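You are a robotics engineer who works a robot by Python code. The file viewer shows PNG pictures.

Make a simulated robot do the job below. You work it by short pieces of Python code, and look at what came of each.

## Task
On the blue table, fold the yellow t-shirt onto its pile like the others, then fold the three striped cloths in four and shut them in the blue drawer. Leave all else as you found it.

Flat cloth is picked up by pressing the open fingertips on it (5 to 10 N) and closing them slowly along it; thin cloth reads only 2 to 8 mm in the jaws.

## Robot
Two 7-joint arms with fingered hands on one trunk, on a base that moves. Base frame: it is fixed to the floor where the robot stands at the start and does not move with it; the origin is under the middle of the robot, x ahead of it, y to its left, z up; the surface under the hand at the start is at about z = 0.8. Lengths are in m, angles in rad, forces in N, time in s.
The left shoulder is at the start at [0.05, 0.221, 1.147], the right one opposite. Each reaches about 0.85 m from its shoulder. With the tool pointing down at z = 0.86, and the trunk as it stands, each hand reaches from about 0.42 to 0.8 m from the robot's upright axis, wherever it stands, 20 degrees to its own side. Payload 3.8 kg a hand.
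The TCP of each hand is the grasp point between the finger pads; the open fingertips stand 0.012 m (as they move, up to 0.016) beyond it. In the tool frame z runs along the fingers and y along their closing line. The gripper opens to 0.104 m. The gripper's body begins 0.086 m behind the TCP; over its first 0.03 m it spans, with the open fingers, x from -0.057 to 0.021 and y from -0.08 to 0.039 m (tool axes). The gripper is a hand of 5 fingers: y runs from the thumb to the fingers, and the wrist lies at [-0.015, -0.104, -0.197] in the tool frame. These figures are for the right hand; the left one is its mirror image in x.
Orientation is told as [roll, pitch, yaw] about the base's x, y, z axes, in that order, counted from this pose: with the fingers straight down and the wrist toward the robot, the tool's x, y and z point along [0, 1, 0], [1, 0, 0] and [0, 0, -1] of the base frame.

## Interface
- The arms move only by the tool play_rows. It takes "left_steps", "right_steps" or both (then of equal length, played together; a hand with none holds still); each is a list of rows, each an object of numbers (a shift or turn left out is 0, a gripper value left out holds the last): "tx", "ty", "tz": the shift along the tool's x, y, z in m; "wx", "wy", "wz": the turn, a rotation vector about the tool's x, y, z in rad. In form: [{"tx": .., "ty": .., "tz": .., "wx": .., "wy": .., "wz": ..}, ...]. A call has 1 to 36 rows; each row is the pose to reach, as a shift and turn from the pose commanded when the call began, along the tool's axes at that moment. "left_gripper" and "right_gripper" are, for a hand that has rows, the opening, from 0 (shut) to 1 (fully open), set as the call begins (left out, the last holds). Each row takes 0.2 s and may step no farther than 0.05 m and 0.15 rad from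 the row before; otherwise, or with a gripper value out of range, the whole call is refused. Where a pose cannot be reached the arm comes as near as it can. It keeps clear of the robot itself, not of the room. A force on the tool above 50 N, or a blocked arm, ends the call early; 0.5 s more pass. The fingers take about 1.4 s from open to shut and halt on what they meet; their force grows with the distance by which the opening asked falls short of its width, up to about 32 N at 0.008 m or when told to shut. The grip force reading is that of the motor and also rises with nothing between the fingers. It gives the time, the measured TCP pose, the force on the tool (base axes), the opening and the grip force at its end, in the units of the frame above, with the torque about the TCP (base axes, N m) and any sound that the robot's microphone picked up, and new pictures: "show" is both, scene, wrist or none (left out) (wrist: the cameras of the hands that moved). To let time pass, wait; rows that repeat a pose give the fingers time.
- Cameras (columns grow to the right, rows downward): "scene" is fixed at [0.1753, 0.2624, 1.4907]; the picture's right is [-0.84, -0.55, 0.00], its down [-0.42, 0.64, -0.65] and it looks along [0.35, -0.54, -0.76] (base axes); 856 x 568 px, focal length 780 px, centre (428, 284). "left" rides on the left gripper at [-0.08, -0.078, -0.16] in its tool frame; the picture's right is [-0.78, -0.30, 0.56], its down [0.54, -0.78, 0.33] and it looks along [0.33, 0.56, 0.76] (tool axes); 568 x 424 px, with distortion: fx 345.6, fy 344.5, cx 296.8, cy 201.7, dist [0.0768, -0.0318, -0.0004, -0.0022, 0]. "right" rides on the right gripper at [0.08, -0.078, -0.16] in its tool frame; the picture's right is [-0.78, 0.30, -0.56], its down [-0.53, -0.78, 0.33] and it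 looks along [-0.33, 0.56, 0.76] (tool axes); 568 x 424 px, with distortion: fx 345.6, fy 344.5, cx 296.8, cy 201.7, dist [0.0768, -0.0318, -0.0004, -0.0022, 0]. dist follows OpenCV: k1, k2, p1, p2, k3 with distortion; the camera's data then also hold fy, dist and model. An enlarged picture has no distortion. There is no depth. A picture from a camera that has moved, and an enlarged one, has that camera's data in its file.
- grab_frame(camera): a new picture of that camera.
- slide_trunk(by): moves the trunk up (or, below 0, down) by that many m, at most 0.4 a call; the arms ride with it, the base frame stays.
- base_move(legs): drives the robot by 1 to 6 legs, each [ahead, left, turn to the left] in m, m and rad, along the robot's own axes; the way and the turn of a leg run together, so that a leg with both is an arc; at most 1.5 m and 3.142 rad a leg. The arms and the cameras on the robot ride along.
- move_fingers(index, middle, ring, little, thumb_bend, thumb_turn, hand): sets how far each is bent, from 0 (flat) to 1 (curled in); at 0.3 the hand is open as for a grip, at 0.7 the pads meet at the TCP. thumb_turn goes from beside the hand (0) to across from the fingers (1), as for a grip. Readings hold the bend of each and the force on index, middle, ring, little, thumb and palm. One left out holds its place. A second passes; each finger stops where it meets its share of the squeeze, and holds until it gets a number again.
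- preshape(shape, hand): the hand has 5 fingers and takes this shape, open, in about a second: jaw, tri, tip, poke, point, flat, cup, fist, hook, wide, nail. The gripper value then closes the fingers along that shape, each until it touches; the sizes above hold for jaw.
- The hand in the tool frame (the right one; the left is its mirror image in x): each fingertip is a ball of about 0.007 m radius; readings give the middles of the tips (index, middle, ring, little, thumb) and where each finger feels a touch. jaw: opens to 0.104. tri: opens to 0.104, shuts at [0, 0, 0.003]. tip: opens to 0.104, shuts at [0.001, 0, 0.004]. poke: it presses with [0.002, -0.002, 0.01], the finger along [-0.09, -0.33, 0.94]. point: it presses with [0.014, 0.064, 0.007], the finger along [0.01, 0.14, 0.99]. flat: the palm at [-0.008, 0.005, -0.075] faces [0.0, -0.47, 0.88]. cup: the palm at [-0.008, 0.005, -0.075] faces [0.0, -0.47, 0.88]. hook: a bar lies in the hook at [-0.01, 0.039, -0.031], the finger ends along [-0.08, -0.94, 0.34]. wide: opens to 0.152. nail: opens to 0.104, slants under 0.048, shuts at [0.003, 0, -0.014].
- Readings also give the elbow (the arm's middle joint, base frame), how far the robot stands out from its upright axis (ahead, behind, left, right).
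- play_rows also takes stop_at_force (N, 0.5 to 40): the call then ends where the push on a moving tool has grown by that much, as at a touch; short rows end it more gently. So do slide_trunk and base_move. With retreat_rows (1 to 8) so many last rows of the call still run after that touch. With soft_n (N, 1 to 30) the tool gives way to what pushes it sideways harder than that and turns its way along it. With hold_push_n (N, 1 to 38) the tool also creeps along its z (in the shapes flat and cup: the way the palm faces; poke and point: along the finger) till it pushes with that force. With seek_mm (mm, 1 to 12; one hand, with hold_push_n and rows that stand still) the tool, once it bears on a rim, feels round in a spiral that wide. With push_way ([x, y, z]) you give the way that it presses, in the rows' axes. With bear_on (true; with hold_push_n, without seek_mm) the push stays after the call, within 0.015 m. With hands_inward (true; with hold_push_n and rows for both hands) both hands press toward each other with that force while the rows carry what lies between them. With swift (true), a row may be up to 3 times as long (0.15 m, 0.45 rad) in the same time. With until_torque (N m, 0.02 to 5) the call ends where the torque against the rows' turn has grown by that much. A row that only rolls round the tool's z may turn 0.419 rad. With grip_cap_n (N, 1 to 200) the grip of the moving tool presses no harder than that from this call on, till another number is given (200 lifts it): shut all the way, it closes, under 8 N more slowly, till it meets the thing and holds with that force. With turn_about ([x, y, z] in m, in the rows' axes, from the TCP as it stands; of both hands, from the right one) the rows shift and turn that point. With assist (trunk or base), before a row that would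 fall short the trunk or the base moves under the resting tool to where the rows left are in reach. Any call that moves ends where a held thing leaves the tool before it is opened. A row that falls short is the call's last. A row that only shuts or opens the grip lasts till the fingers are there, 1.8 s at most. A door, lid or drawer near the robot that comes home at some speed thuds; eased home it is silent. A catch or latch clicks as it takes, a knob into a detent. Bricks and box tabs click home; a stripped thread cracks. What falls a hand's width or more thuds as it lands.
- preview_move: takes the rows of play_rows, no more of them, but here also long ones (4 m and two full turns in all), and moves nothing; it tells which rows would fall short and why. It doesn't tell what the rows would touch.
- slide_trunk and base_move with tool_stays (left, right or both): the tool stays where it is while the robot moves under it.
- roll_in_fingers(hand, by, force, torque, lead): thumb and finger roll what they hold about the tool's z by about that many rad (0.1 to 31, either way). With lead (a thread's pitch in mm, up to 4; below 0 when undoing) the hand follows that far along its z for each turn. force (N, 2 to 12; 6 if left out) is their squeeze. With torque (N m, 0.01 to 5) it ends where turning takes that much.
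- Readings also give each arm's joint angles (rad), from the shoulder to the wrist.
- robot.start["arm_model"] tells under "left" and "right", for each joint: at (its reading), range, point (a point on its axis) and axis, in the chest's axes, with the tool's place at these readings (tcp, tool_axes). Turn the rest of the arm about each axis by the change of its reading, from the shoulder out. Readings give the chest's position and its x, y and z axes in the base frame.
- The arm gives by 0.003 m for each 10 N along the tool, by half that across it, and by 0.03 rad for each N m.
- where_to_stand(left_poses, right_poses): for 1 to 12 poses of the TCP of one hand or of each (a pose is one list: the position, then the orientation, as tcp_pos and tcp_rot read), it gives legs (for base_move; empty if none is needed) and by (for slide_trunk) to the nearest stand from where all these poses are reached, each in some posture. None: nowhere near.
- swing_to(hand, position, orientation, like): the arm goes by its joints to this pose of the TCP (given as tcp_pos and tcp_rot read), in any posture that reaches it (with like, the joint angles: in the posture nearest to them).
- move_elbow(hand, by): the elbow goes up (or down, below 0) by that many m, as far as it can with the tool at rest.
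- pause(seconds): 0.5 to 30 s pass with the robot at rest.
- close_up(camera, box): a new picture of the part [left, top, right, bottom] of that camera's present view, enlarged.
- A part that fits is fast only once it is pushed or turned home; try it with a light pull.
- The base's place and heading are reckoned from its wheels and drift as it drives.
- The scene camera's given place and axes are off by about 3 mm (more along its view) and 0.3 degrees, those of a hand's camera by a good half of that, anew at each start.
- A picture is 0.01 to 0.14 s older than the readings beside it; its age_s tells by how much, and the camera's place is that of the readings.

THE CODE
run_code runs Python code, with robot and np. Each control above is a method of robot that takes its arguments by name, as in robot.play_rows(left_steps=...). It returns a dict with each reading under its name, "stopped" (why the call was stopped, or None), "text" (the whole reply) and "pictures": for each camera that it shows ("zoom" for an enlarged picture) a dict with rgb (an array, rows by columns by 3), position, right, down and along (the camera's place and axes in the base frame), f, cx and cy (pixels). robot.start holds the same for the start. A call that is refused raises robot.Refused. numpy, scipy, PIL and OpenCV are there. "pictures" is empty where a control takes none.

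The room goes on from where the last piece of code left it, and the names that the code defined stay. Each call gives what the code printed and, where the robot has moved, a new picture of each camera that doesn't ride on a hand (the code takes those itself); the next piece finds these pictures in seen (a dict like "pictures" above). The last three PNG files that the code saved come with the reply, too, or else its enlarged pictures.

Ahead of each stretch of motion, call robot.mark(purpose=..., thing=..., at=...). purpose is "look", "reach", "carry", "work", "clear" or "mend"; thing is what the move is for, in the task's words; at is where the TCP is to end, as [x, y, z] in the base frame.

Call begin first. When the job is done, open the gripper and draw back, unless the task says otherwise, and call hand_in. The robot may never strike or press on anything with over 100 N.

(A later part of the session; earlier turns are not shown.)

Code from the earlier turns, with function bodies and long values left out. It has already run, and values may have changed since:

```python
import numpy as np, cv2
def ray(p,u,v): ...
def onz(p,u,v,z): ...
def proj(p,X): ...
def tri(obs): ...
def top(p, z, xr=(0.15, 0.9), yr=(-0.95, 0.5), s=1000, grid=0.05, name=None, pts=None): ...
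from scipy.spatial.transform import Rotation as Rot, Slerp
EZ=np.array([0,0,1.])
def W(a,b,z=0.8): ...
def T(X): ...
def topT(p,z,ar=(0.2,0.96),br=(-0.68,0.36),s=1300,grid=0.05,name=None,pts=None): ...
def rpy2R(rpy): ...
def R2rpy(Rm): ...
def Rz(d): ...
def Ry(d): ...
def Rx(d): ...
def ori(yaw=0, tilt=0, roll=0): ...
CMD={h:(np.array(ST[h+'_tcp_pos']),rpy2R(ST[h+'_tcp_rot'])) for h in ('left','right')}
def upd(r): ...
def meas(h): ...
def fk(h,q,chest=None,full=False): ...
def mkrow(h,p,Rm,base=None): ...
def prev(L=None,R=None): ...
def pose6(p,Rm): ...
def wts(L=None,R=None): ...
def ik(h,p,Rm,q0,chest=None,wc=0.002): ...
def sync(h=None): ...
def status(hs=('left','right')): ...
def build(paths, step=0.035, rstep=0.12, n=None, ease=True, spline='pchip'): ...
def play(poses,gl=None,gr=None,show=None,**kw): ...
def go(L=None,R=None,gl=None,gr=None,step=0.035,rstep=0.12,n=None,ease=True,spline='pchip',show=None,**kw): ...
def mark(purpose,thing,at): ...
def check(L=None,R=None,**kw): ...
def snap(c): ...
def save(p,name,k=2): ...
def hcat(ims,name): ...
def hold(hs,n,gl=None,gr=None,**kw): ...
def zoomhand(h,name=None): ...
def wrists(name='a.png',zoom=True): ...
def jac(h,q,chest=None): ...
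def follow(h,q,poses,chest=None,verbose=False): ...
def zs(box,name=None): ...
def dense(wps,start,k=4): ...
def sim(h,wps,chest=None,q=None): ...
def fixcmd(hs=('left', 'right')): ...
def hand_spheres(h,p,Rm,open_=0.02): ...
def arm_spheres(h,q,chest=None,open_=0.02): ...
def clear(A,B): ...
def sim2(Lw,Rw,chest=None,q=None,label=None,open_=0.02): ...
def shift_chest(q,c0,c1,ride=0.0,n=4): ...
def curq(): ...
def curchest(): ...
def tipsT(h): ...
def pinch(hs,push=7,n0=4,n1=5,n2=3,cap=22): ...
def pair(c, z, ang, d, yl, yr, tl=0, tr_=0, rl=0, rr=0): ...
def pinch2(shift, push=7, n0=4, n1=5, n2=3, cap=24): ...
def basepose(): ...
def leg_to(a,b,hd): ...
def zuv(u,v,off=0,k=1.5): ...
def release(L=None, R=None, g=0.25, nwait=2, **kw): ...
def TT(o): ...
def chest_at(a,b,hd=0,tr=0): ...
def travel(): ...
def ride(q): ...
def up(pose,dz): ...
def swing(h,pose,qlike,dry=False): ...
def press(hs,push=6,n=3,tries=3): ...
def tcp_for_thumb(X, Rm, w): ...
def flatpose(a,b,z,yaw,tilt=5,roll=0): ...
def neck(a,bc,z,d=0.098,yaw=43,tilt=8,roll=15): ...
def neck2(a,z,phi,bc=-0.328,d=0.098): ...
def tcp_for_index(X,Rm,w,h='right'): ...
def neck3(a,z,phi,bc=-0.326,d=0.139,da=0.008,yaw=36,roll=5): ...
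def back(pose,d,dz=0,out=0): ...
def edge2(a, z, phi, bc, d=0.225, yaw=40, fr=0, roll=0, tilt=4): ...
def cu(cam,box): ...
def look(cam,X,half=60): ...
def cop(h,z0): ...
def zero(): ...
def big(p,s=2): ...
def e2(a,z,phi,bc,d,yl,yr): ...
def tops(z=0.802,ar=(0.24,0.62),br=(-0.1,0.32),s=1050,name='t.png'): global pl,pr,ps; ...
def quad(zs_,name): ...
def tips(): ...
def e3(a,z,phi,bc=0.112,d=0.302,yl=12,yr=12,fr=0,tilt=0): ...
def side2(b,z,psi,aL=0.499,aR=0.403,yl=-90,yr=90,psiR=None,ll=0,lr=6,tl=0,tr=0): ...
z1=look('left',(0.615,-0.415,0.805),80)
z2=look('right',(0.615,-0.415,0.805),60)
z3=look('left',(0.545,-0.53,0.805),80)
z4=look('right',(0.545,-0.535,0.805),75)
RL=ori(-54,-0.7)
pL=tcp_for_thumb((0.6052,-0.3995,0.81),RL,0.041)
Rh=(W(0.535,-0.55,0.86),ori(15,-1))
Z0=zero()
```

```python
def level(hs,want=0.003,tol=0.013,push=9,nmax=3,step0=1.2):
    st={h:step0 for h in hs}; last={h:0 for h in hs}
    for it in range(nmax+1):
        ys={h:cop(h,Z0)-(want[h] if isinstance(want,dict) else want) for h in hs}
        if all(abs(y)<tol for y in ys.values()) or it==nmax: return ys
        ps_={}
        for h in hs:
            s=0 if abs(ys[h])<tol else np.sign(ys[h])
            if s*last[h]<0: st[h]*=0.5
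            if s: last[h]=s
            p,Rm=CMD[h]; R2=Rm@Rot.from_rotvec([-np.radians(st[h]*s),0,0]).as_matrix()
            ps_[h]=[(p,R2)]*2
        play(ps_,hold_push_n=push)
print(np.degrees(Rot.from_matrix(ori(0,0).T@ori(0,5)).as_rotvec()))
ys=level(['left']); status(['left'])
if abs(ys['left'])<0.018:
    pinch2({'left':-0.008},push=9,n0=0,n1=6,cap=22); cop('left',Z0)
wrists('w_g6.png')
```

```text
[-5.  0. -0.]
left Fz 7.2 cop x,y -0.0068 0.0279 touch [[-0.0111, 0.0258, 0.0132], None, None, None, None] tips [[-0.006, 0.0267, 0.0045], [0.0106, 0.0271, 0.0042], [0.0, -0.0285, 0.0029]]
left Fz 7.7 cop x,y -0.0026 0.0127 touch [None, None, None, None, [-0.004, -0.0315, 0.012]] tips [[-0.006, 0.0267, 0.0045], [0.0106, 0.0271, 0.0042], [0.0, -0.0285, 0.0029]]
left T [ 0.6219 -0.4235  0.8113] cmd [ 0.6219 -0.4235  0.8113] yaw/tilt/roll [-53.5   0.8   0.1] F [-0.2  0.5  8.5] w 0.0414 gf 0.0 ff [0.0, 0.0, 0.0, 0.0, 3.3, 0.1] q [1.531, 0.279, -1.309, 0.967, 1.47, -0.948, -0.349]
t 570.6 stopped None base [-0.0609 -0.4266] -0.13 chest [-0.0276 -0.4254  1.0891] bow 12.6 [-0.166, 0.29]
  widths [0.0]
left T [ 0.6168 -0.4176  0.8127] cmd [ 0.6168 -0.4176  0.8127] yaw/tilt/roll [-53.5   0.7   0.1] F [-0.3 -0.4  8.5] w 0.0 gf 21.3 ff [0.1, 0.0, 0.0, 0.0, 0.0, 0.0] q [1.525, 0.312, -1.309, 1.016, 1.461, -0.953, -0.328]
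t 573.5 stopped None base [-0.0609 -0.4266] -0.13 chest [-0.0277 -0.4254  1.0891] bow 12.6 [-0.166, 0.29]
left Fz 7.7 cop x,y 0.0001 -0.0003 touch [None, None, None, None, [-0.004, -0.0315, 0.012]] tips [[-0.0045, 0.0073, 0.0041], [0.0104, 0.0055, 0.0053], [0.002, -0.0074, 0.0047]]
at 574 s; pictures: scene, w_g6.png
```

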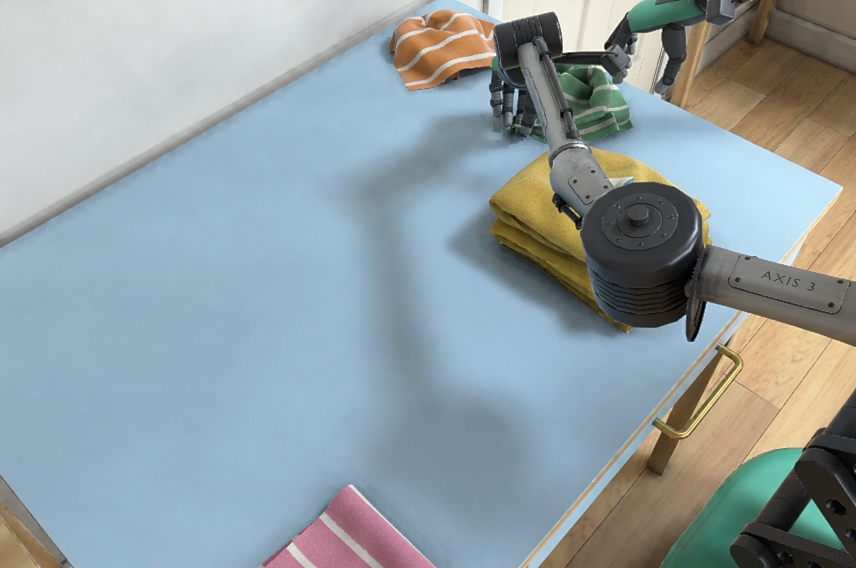

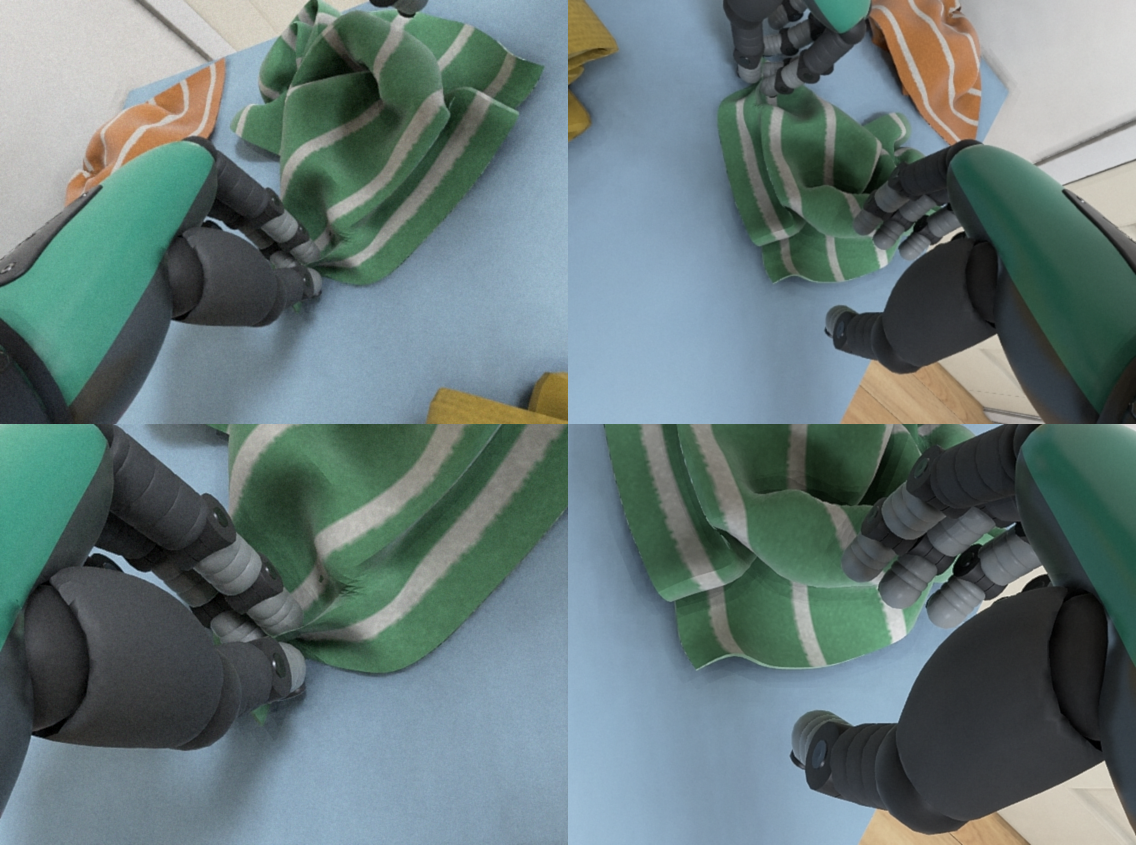

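```python
L1=(W(0.618,-0.415,0.93),ori(-50,3))
sim2([L1],[CMD['right']],curchest(),curq(),'',open_=0.04)
mark('work','green striped cloth: lift the left corner',L1[0])
go(L=[L1],step=0.022); tips()
wrists('w_g7.png'); tops(name='t_g5.png',ar=(0.48,0.72),br=(-0.62,-0.38),s=1800)
```

```text
l: err 0.000@0 marg 0.75 j2@0 elb [ 0.29 -0.13  1.04] | r: err 0.000@0 marg 0.65 j6@0 elb [ 0.22 -0.82  0.97] |  clear (0.054, 11, 11) @ 0
left [[-0.0047, 0.0058, 0.0046], [0.0104, 0.0055, 0.0053], [0.002, -0.0074, 0.0047]]
right [[0.0061, 0.0279, 0.0045], [-0.0109, 0.0284, 0.0037], [0.0004, -0.029, 0.0035]]
at 575 s; pictures: scene, w_g7.png, t_g5.png
```

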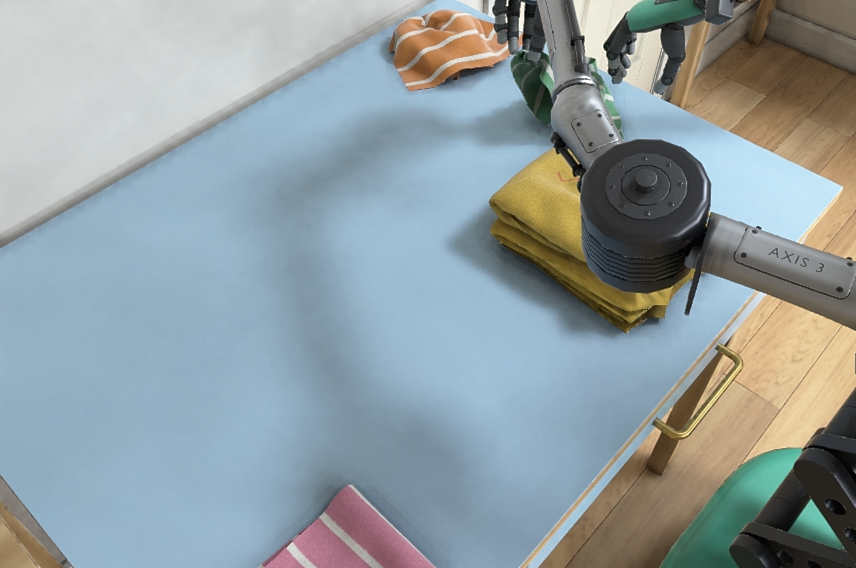

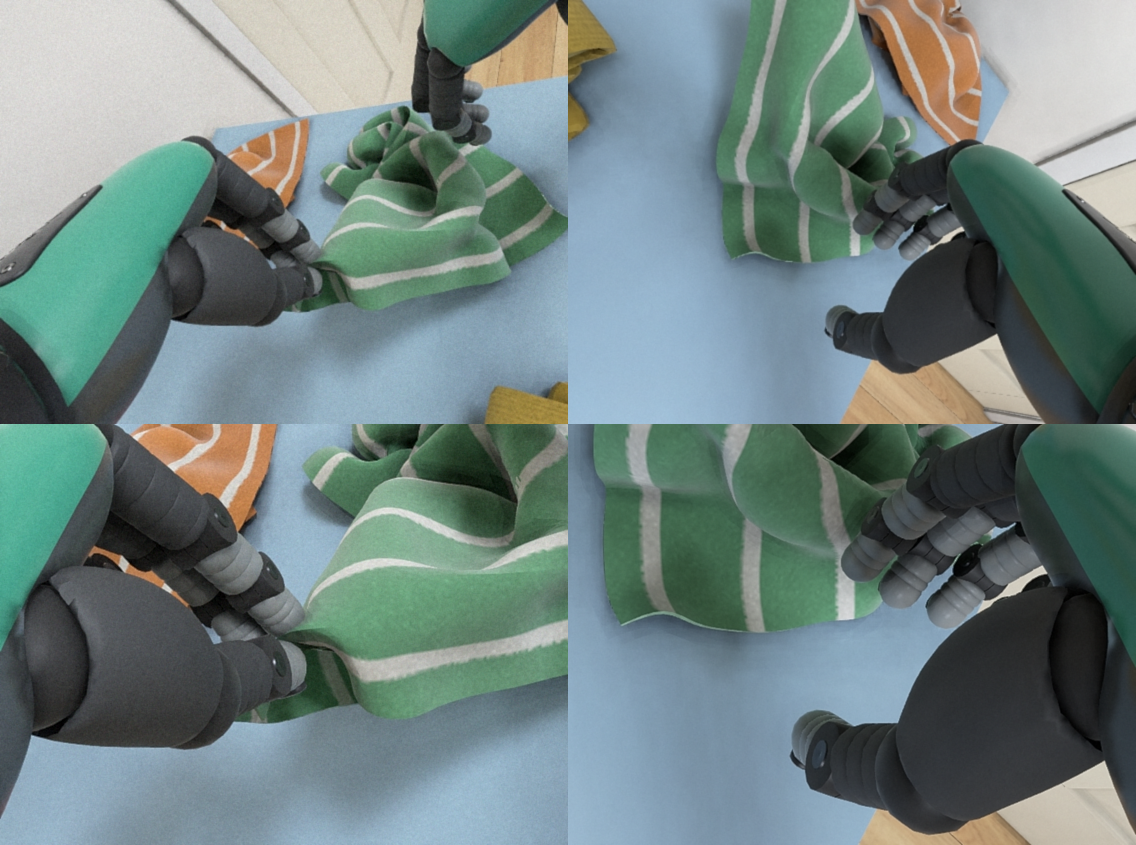

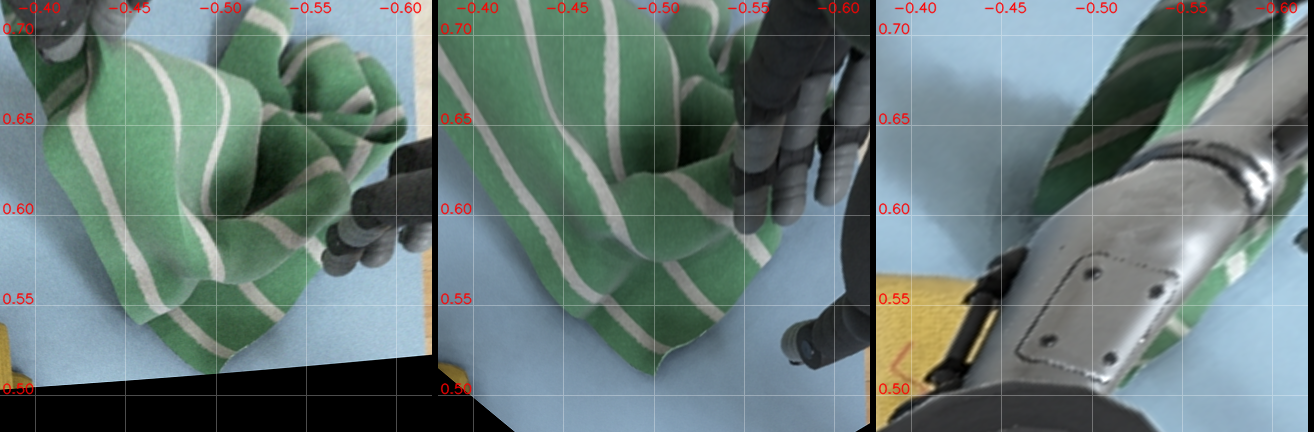

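```python
RR=ori(-22,-0.5)
pR=tcp_for_thumb((0.5125,-0.4865,0.81),RR,0.038); pR[2]=0.813
sim2([CMD['left']]*2,[(pR+EZ*0.03,RR),(pR,RR)],curchest(),curq(),'',open_=0.04)
mark('mend','green striped cloth: pinch the right corner again',pR)
go(R=[(pR+W(-0.004,0,0.028),RR)],gr=0.365,step=0.025); Z0=zero()
go(R=[(pR,RR)],step=0.015)
hold(['right'],4,hold_push_n=9); ys=level(['right']); status(['right'])
wrists('w_g8.png')
```

```text
l: err 0.000@0 marg 0.76 j2@0 elb [ 0.29 -0.13  1.06] | r: err 0.000@0 marg 0.27 j6@0 elb [ 0.26 -0.74  0.95] |  clear (0.016, 11, 10) @ 0
right Fz 8.6 cop x,y -0.006 -0.0029 touch [None, None, None, None, [0.0027, -0.0113, 0.0131]] tips [[0.0063, 0.0255, 0.0036], [-0.0109, 0.0257, 0.0039], [-0.0007, -0.0266, 0.0029]]
right T [ 0.5385 -0.4956  0.8097] cmd [ 0.5385 -0.4956  0.8097] yaw/tilt/roll [-22.2  -0.5   0.2] F [-2.2 -3.   9. ] w 0.0372 gf 0.0 ff [0.0, 0.1, 0.1, 0.0, 0.0, 0.0] q [1.229, 0.407, -1.094, 1.644, 0.428, -1.682, 1.325]
t 579.4 stopped None base [-0.0609 -0.4266] -0.13 chest [-0.0276 -0.425   1.0899] bow 12.6 [-0.166, 0.29]
at 579 s; pictures: scene, w_g8.png
```

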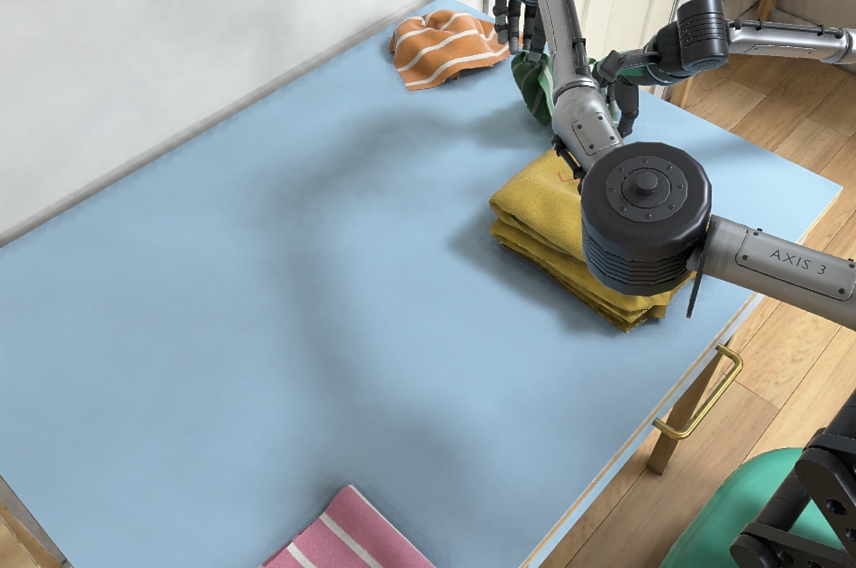

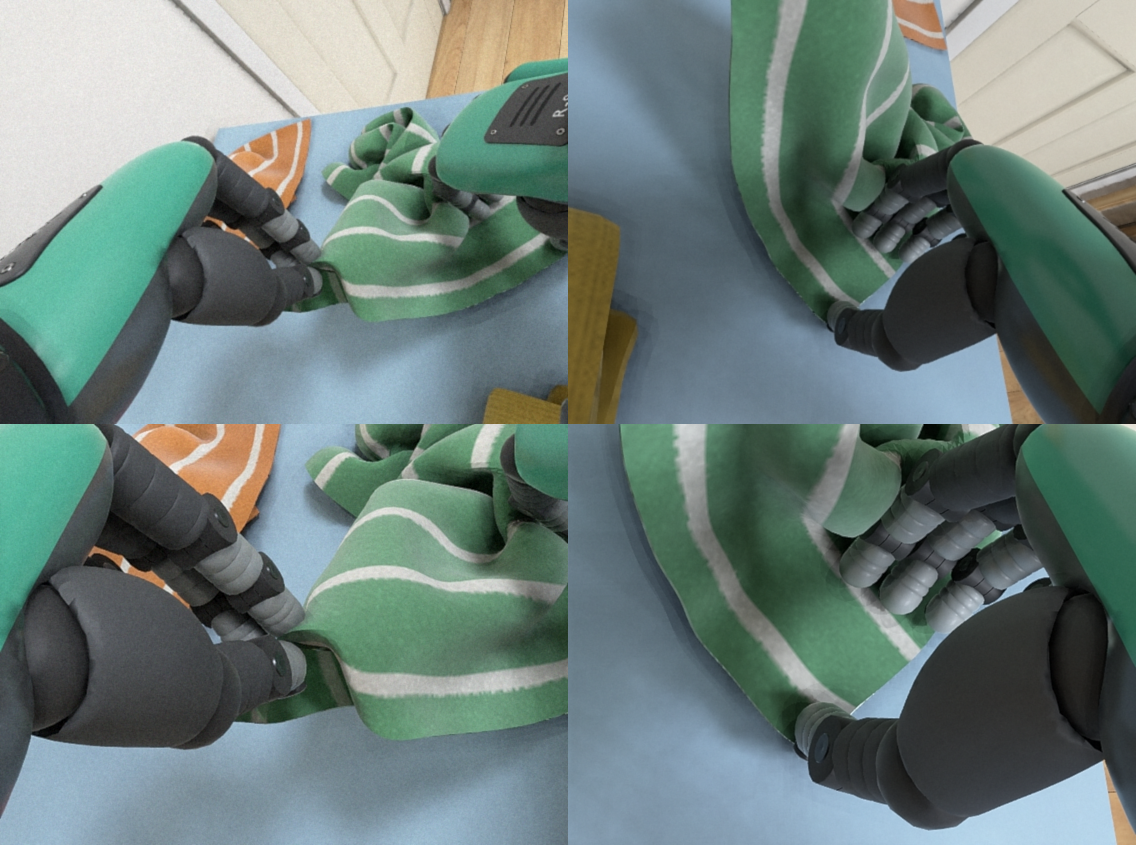

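```python
pinch2({'right':-0.004},push=9,n0=0,n1=6,cap=22); cop('right',Z0)
wrists('w_g9.png')
```

```text
widths [0.0]
right T [ 0.5346 -0.494   0.8102] cmd [ 0.5346 -0.494   0.8102] yaw/tilt/roll [-22.2  -0.7   0.1] F [-3.4 -3.   7.1] w 0.0 gf 21.9 ff [0.0, 0.0, 0.0, 0.0, 0.0, 0.0] q [1.227, 0.407, -1.094, 1.655, 0.429, -1.693, 1.328]
t 582.2 stopped None base [-0.0609 -0.4266] -0.13 chest [-0.0276 -0.4251  1.0898] bow 12.6 [-0.166, 0.29]
right Fz 6.7 cop x,y -0.0129 -0.0087 touch [None, None, None, None, [0.0027, -0.0113, 0.0131]] tips [[0.0074, 0.0032, 0.0041], [-0.0098, 0.0039, 0.004], [0.0014, -0.0079, 0.0039]]
at 582 s; pictures: scene, w_g9.png
```

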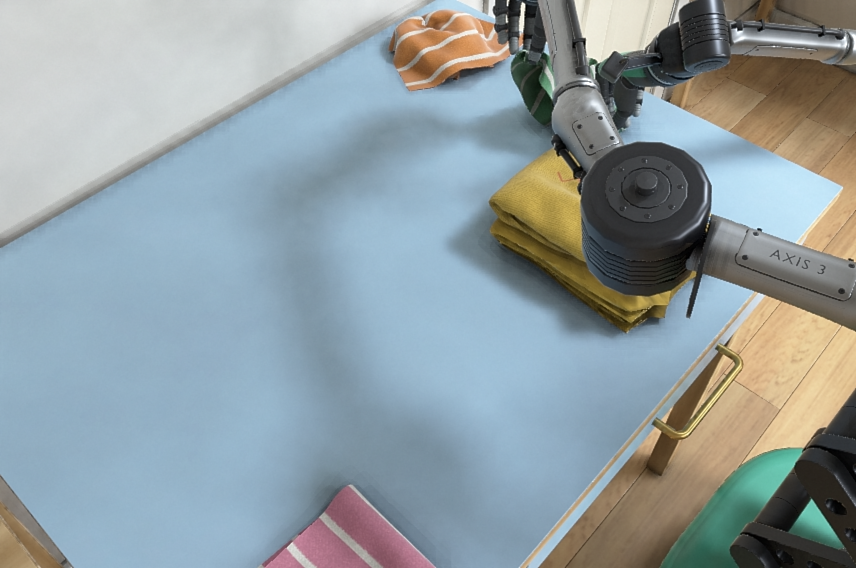

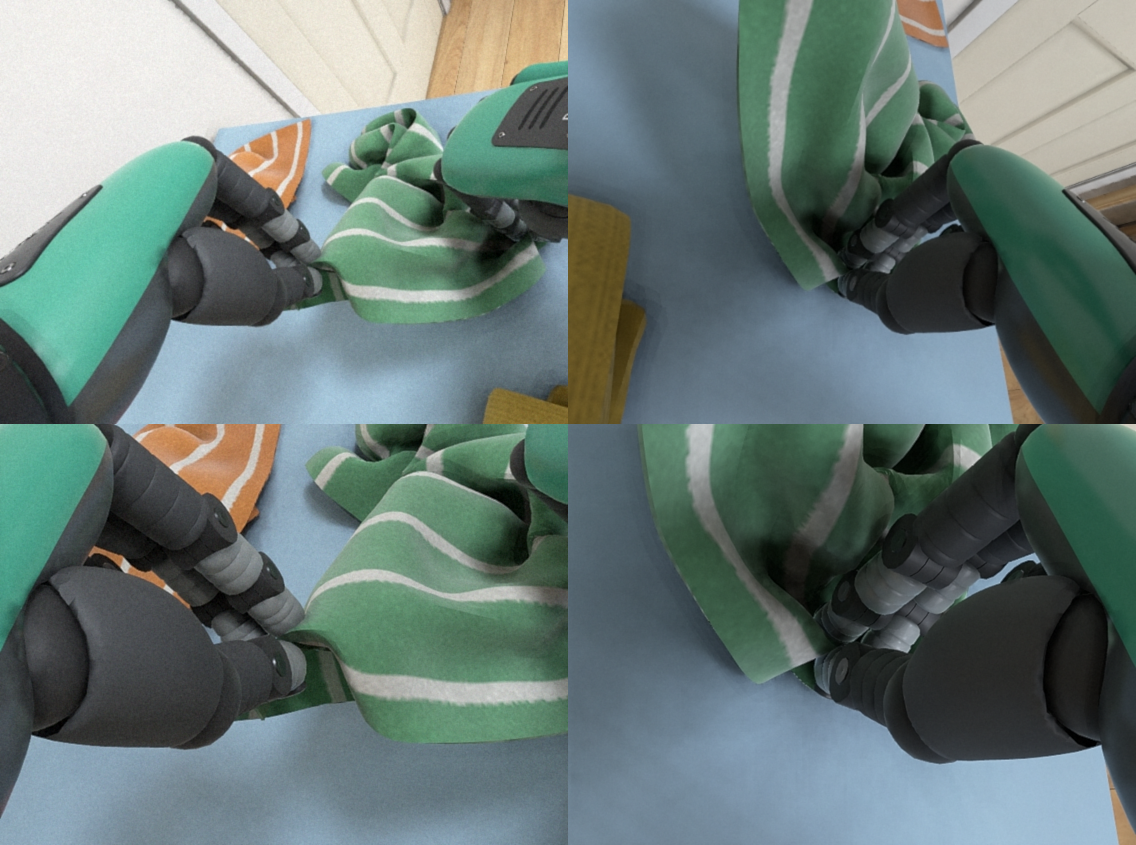

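```python
S=[((W(0.62,-0.40,0.965),ori(-48,3)),(W(0.555,-0.525,0.875),ori(0,0))),
   ((W(0.615,-0.375,1.05),ori(-35,8)),(W(0.585,-0.555,1.02),ori(18,8))),
   e3(0.595,1.17,22,-0.455,0.195,25,25)]
sim2([s[0] for s in S],[s[1] for s in S],curchest(),curq(),'')
mark('work','green striped cloth: hang it from two corners',S[-1][1][0])
go(L=[s[0] for s in S],R=[s[1] for s in S],step=0.028); status(); tips()
wrists('w_g10.png')
```

```text
l: err 0.000@0 marg 0.76 j6@2 elb [ 0.29 -0.12  1.08] | r: err 0.000@0 marg 0.50 j6@0 elb [ 0.25 -0.78  0.98] |  clear (0.049, 11, 11) @ 0
left T [ 0.5957 -0.3596  1.1695] cmd [ 0.595  -0.3575  1.17  ] yaw/tilt/roll [-26.7  19.7   9.8] F [ 0.7 -2.4  0.4] w 0.0 gf 21.7 ff [0.0, 0.0, 0.0, 0.0, 0.1, 0.1] q [2.053, 0.55, -1.222, 1.473, 1.155, -1.258, 0.454]
right T [ 0.5953 -0.5508  1.1698] cmd [ 0.595  -0.5525  1.17  ] yaw/tilt/roll [26.6 19.5 -9.7] F [-0.5  1.4  0.8] w 0.0 gf 21.9 ff [0.0, 0.0, 0.1, 0.0, 0.0, 0.0] q [1.759, 0.541, -0.778, 1.513, 0.963, -1.457, 0.243]
t 585.9 stopped None base [-0.0609 -0.4266] -0.13 chest [-0.0267 -0.4254  1.0897] bow 12.6 [-0.166, 0.29]
left [[-0.0047, 0.0058, 0.0046], [0.0101, 0.0051, 0.0061], [0.002, -0.0074, 0.0047]]
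right [[0.008, 0.0027, 0.0036], [-0.0107, 0.0045, 0.0033], [0.0006, -0.007, 0.0035]]
at 587 s; pictures: scene, w_g10.png
```

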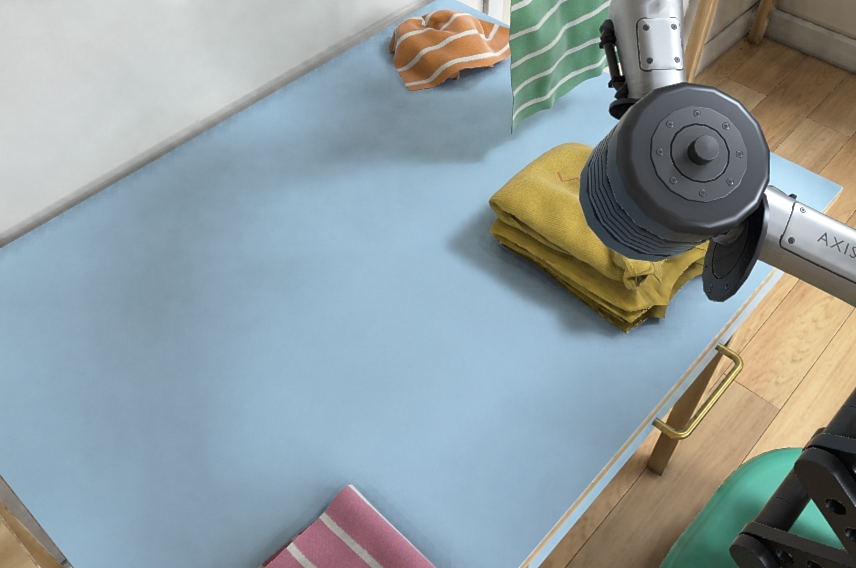

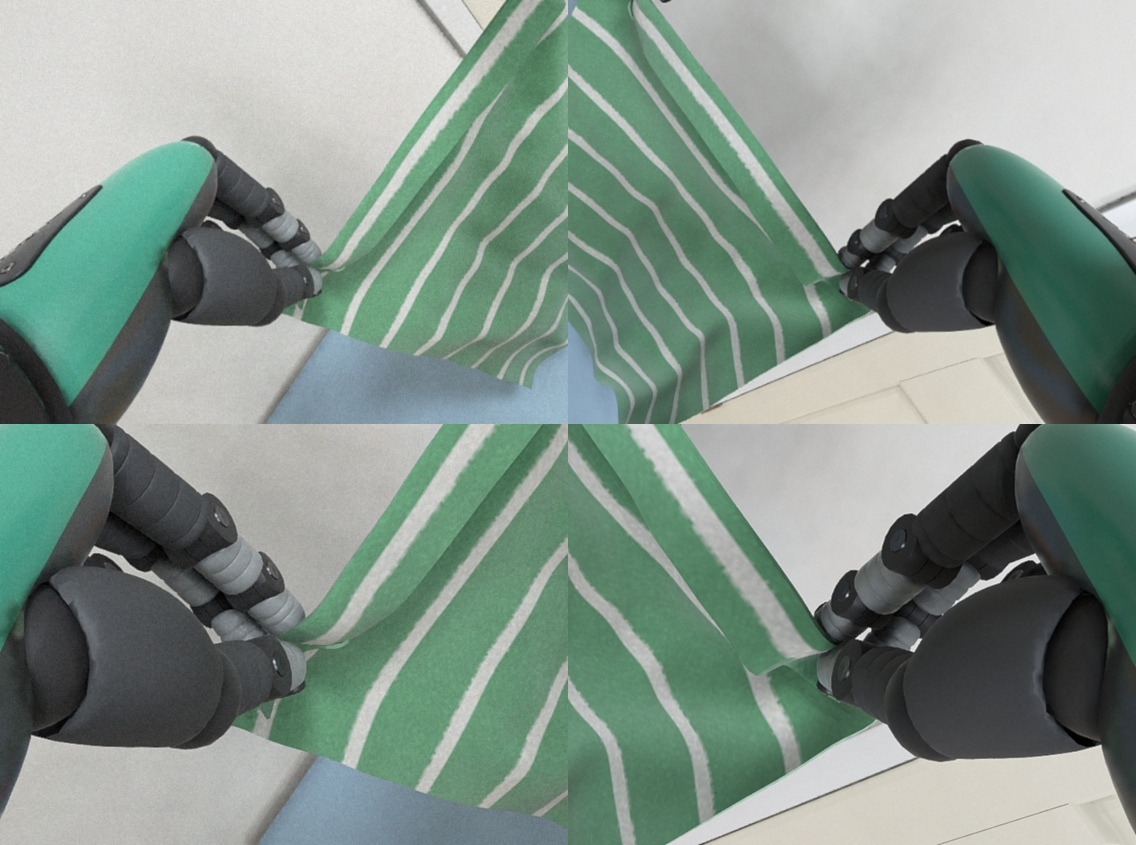

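```python
pl,pr,ps=snap('left'),snap('right'),snap('scene')
z1=cu('left',[440,310,568,410]); z2=cu('scene',[490,60,620,146]); z3=cu('right',[0,300,160,420])
quad([z1,z2,z3],'c_g3.png')
print(TT([(pl,532,388),(ps,512,134)]))
for ba,bb in [(-0.06,0.14),(-0.04,0.14)]:
    ch=chest_at(ba,bb,0,-0.059)
    S=[e3(0.62,1.17,22,0.165,0.188,25,25),e3(0.60,1.11,18,0.165,0.188,25,25),e3(0.52,1.0,12,0.165,0.188,25,25),e3(0.41,0.90,8,0.165,0.188,25,25),e3(0.50,0.90,5,0.165,0.188,25,25),e3(0.59,0.825,-5,0.165,0.188,22,22)]
    sim2([s[0] for s in S],[s[1] for s in S],ch,curq(),str((ba,bb)))
```

```text
(array([ 0.5966, -0.3629,  0.8591]), array([0.0121, 0.0121]))
(-0.06, 0.14) l: err 0.000@5 marg 0.13 j4@3 elb [0.26 0.52 1.04] | r: err 0.000@5 marg 0.18 j4@3 elb [ 0.2  -0.28  0.97] |  clear (0.042, 11, 11) @ 5
(-0.04, 0.14) l: err 0.000@5 marg 0.06 j4@3 elb [0.27 0.53 1.04] | r: err 0.000@5 marg 0.11 j4@3 elb [ 0.28 -0.2   0.97] |  clear (0.042, 11, 11) @ 5
at 588 s; pictures: c_g3.png
```

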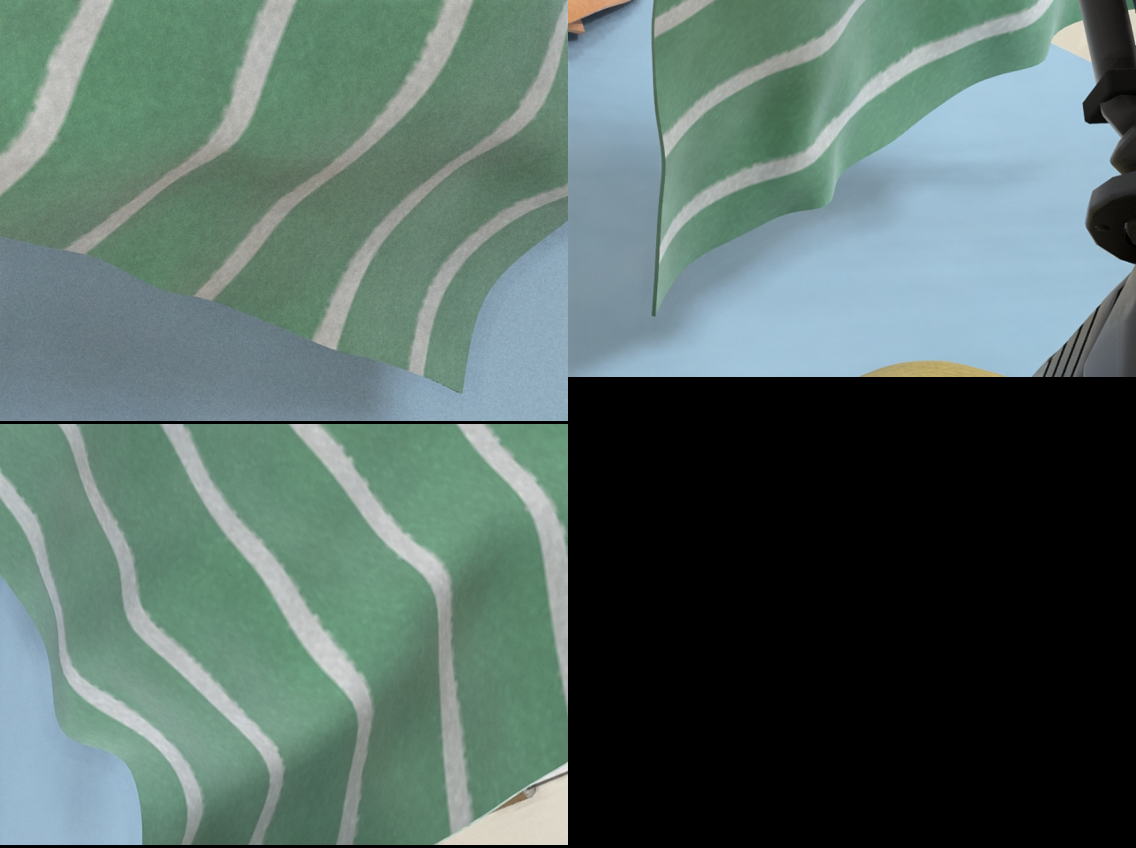

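```python
mark('carry','green striped cloth to the folding place',W(0.60,0.07,1.10))
G=e3(0.615,1.17,14,-0.405,0.188,22,22)
go(L=[G[0]],R=[G[1]],step=0.025)
upd(robot.base_move(legs=[leg_to(-0.055,0.14,0)])); sync(); status()
bc=0.163
S=[e3(0.625,1.14,8,bc,0.188,22,22),e3(0.585,1.085,5,bc,0.188,22,22)]
mark('work','green striped cloth: lay its lower half flat',S[-1][1][0])
go(L=[s[0] for s in S],R=[s[1] for s in S],step=0.018); status(); tips()
wrists('w_g11.png',zoom=False)
```

```text
left T [0.6174 0.2611 1.1696] cmd [0.6174 0.2611 1.1696] yaw/tilt/roll [-22.1  12.8   5.2] F [0.3 0.  0.6] w 0.0 gf 21.8 ff [0.0, 0.1, 0.1, 0.1, 0.1, 0.0] q [2.063, 0.524, -1.189, 1.251, 1.267, -1.34, 0.309]
right T [0.619  0.0769 1.1698] cmd [0.619  0.0769 1.1698] yaw/tilt/roll [23.4 12.9 -5.6] F [-0.7 -0.7  0.9] w 0.0 gf 21.8 ff [0.0, 0.0, 0.0, 0.1, 0.1, 0.1] q [1.873, 0.318, -0.838, 1.222, 0.937, -1.513, 0.278]
t 592.3 stopped None base [-0.0603  0.1418] 0.78 chest [-0.0238  0.1414  1.0896] bow 12.6 [-0.166, 0.29]
left T [0.585  0.2546 1.0845] cmd [0.585 0.257 1.085] yaw/tilt/roll [-22.1   4.6   2.1] F [ 0.6 -0.8  0.7] w 0.0 gf 22.0 ff [0.0, 0.1, 0.0, 0.0, 0.0, 0.0] q [1.934, 0.618, -1.213, 1.445, 1.302, -1.374, 0.412]
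right T [0.5856 0.0664 1.0842] cmd [0.585 0.069 1.085] yaw/tilt/roll [22.   4.5 -1.9] F [-0.8 -0.8  0.1] w 0.0 gf 22.1 ff [0.0, 0.1, 0.1, 0.0, 0.0, 0.0] q [1.689, 0.41, -0.831, 1.431, 0.972, -1.599, 0.386]
t 594.9 stopped None base [-0.0603  0.1413] 0.78 chest [-0.0237  0.1386  1.0909] bow 12.6 [-0.166, 0.29]
left [[-0.0047, 0.0058, 0.0046], [0.0101, 0.0051, 0.0061], [0.0005, -0.0079, 0.0034]]
right [[0.008, 0.0027, 0.0036], [-0.0107, 0.0045, 0.0033], [0.0001, -0.0077, 0.0035]]
at 595 s; pictures: scene, w_g11.png
```

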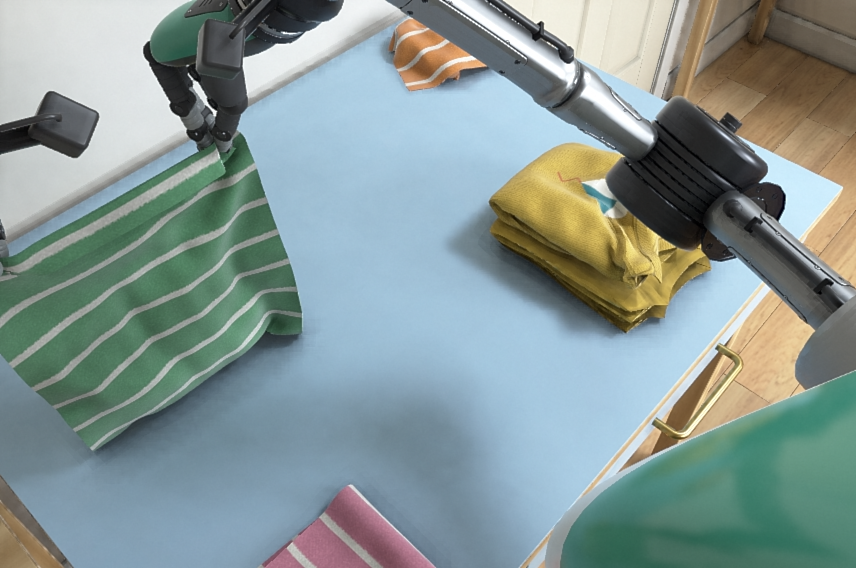

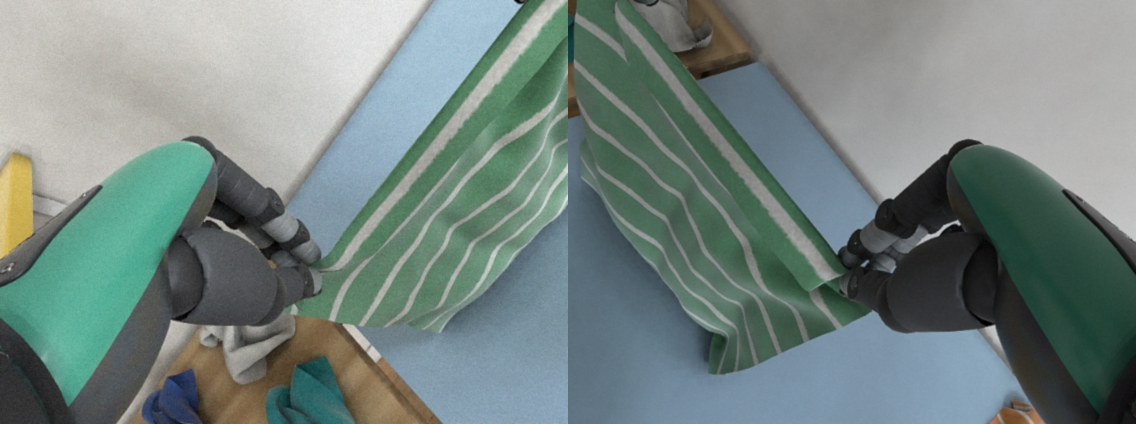

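```python
S=[e3(0.51,0.995,5,bc,0.188,22,22),e3(0.415,0.90,3,bc,0.188,22,22)]
go(L=[s[0] for s in S],R=[s[1] for s in S],step=0.02); status(); tips()
wrists('w_g12.png',zoom=False); tops(name='t_g6.png',ar=(0.36,0.70),br=(0.0,0.34),s=1300)
```

```text
left T [0.4151 0.2556 0.9006] cmd [0.415 0.257 0.9  ] yaw/tilt/roll [-22.    3.    1.3] F [ 0.6 -0.9  1. ] w 0.0 gf 22.3 ff [0.0, 0.0, 0.1, 0.0, 0.0, 0.0] q [1.62, 1.073, -1.351, 2.316, 1.009, -1.232, 0.899]
right T [0.4148 0.0672 0.8995] cmd [0.415 0.069 0.9  ] yaw/tilt/roll [21.9  3.  -0.9] F [-1.  -0.6  0.1] w 0.0 gf 22.2 ff [0.0, 0.0, 0.1, 0.0, 0.1, 0.0] q [1.159, 0.798, -0.899, 2.295, 0.805, -1.538, 0.819]
t 599.0 stopped None base [-0.0603  0.1413] 0.78 chest [-0.0236  0.1388  1.0894] bow 12.7 [-0.166, 0.29]
left [[-0.0047, 0.0058, 0.0046], [0.0101, 0.0051, 0.0061], [0.0005, -0.0079, 0.0034]]
right [[0.008, 0.0027, 0.0036], [-0.0107, 0.0045, 0.0033], [0.0001, -0.0077, 0.0035]]
at 599 s; pictures: scene, w_g12.png, t_g6.png
```

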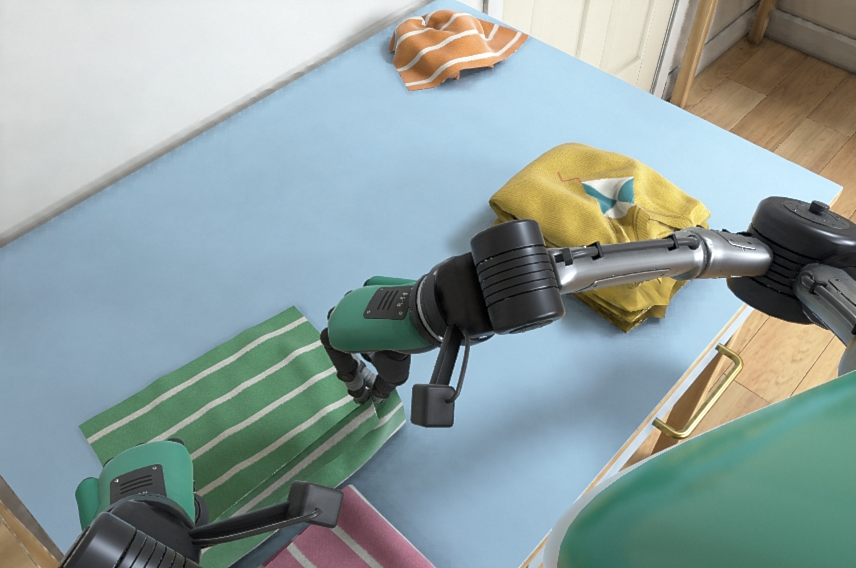

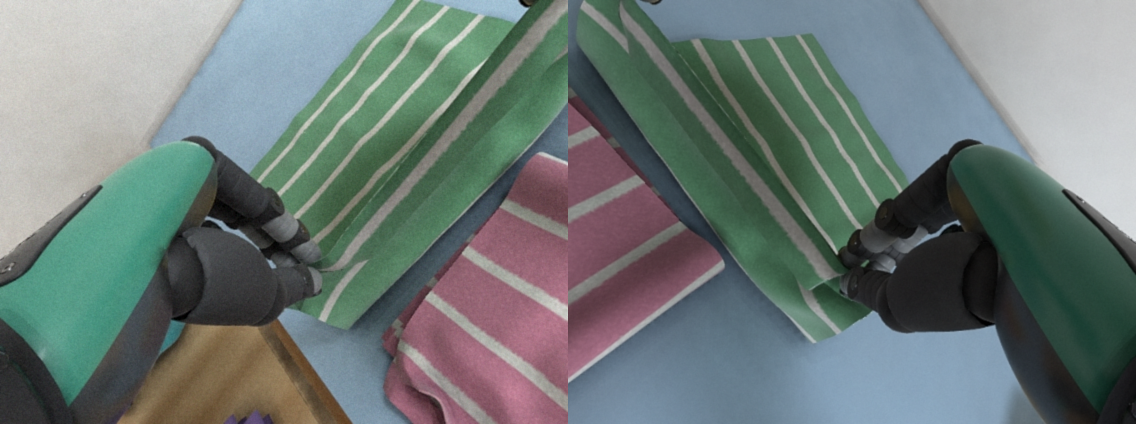

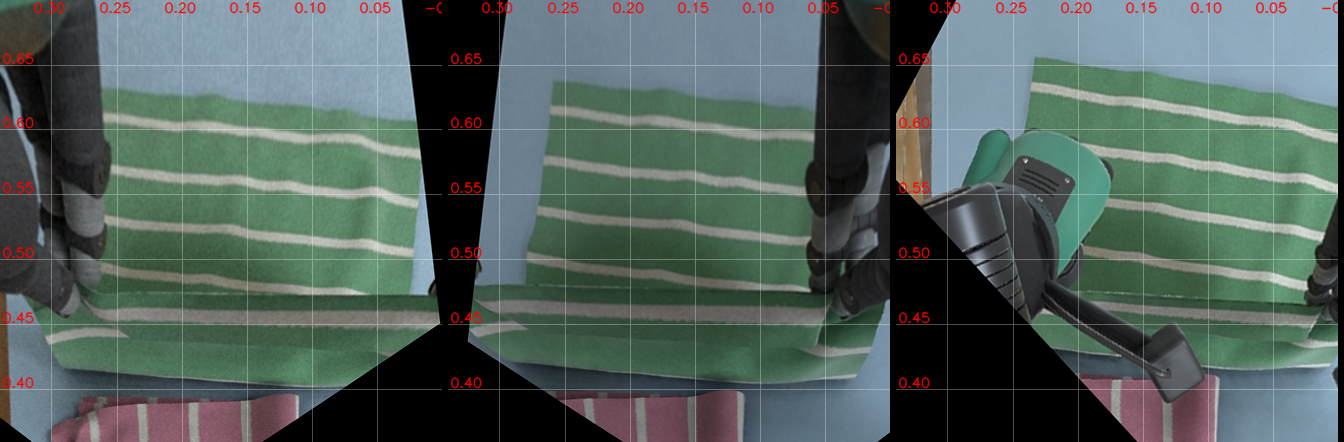

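```python
S=[e3(0.51,0.905,2,0.15,0.187,22,22,fr=-4),e3(0.585,0.865,-2,0.141,0.187,20,20,fr=-7),e3(0.604,0.84,-5,0.138,0.187,20,20,fr=-7)]
sim2([s[0] for s in S],[s[1] for s in S],curchest(),curq(),'')
mark('work','green striped cloth: first fold',S[-1][1][0])
go(L=[s[0] for s in S],R=[s[1] for s in S],step=0.02); status(); tips()
wrists('w_g13.png'); tops(name='t_g7.png',ar=(0.40,0.70),br=(-0.02,0.32),s=1300)
```

```text
l: err 0.000@2 marg 0.41 j4@0 elb [0.28 0.48 1.04] | r: err 0.000@2 marg 0.38 j4@0 elb [ 0.22 -0.26  0.97] |  clear (0.034, 11, 11) @ 1
left T [0.6153 0.2298 0.8408] cmd [0.6154 0.2308 0.84  ] yaw/tilt/roll [-27.1  -4.8  -1.6] F [ 0.3 -0.5  1.1] w 0.0 gf 22.5 ff [0.0, 0.0, 0.0, 0.0, 0.1, 0.0] q [1.6, 0.501, -1.367, 1.236, 1.264, -1.066, 0.265]
right T [0.5926 0.0435 0.8401] cmd [0.5926 0.0452 0.84  ] yaw/tilt/roll [13.3 -4.5  1.9] F [-1.9 -1.2 -0.4] w 0.0 gf 21.9 ff [0.1, 0.0, 0.0, 0.1, 0.0, 0.1] q [1.302, 0.51, -0.967, 1.461, 0.833, -1.333, 0.543]
t 602.3 stopped None base [-0.0603  0.1413] 0.78 chest [-0.024   0.1387  1.0899] bow 12.6 [-0.166, 0.29]
left [[-0.0047, 0.0058, 0.0046], [0.0101, 0.0051, 0.0061], [0.0005, -0.0079, 0.0034]]
right [[0.008, 0.0027, 0.0036], [-0.0107, 0.0045, 0.0033], [0.0001, -0.0077, 0.0035]]
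at 602 s; pictures: scene, w_g13.png, t_g7.png
```

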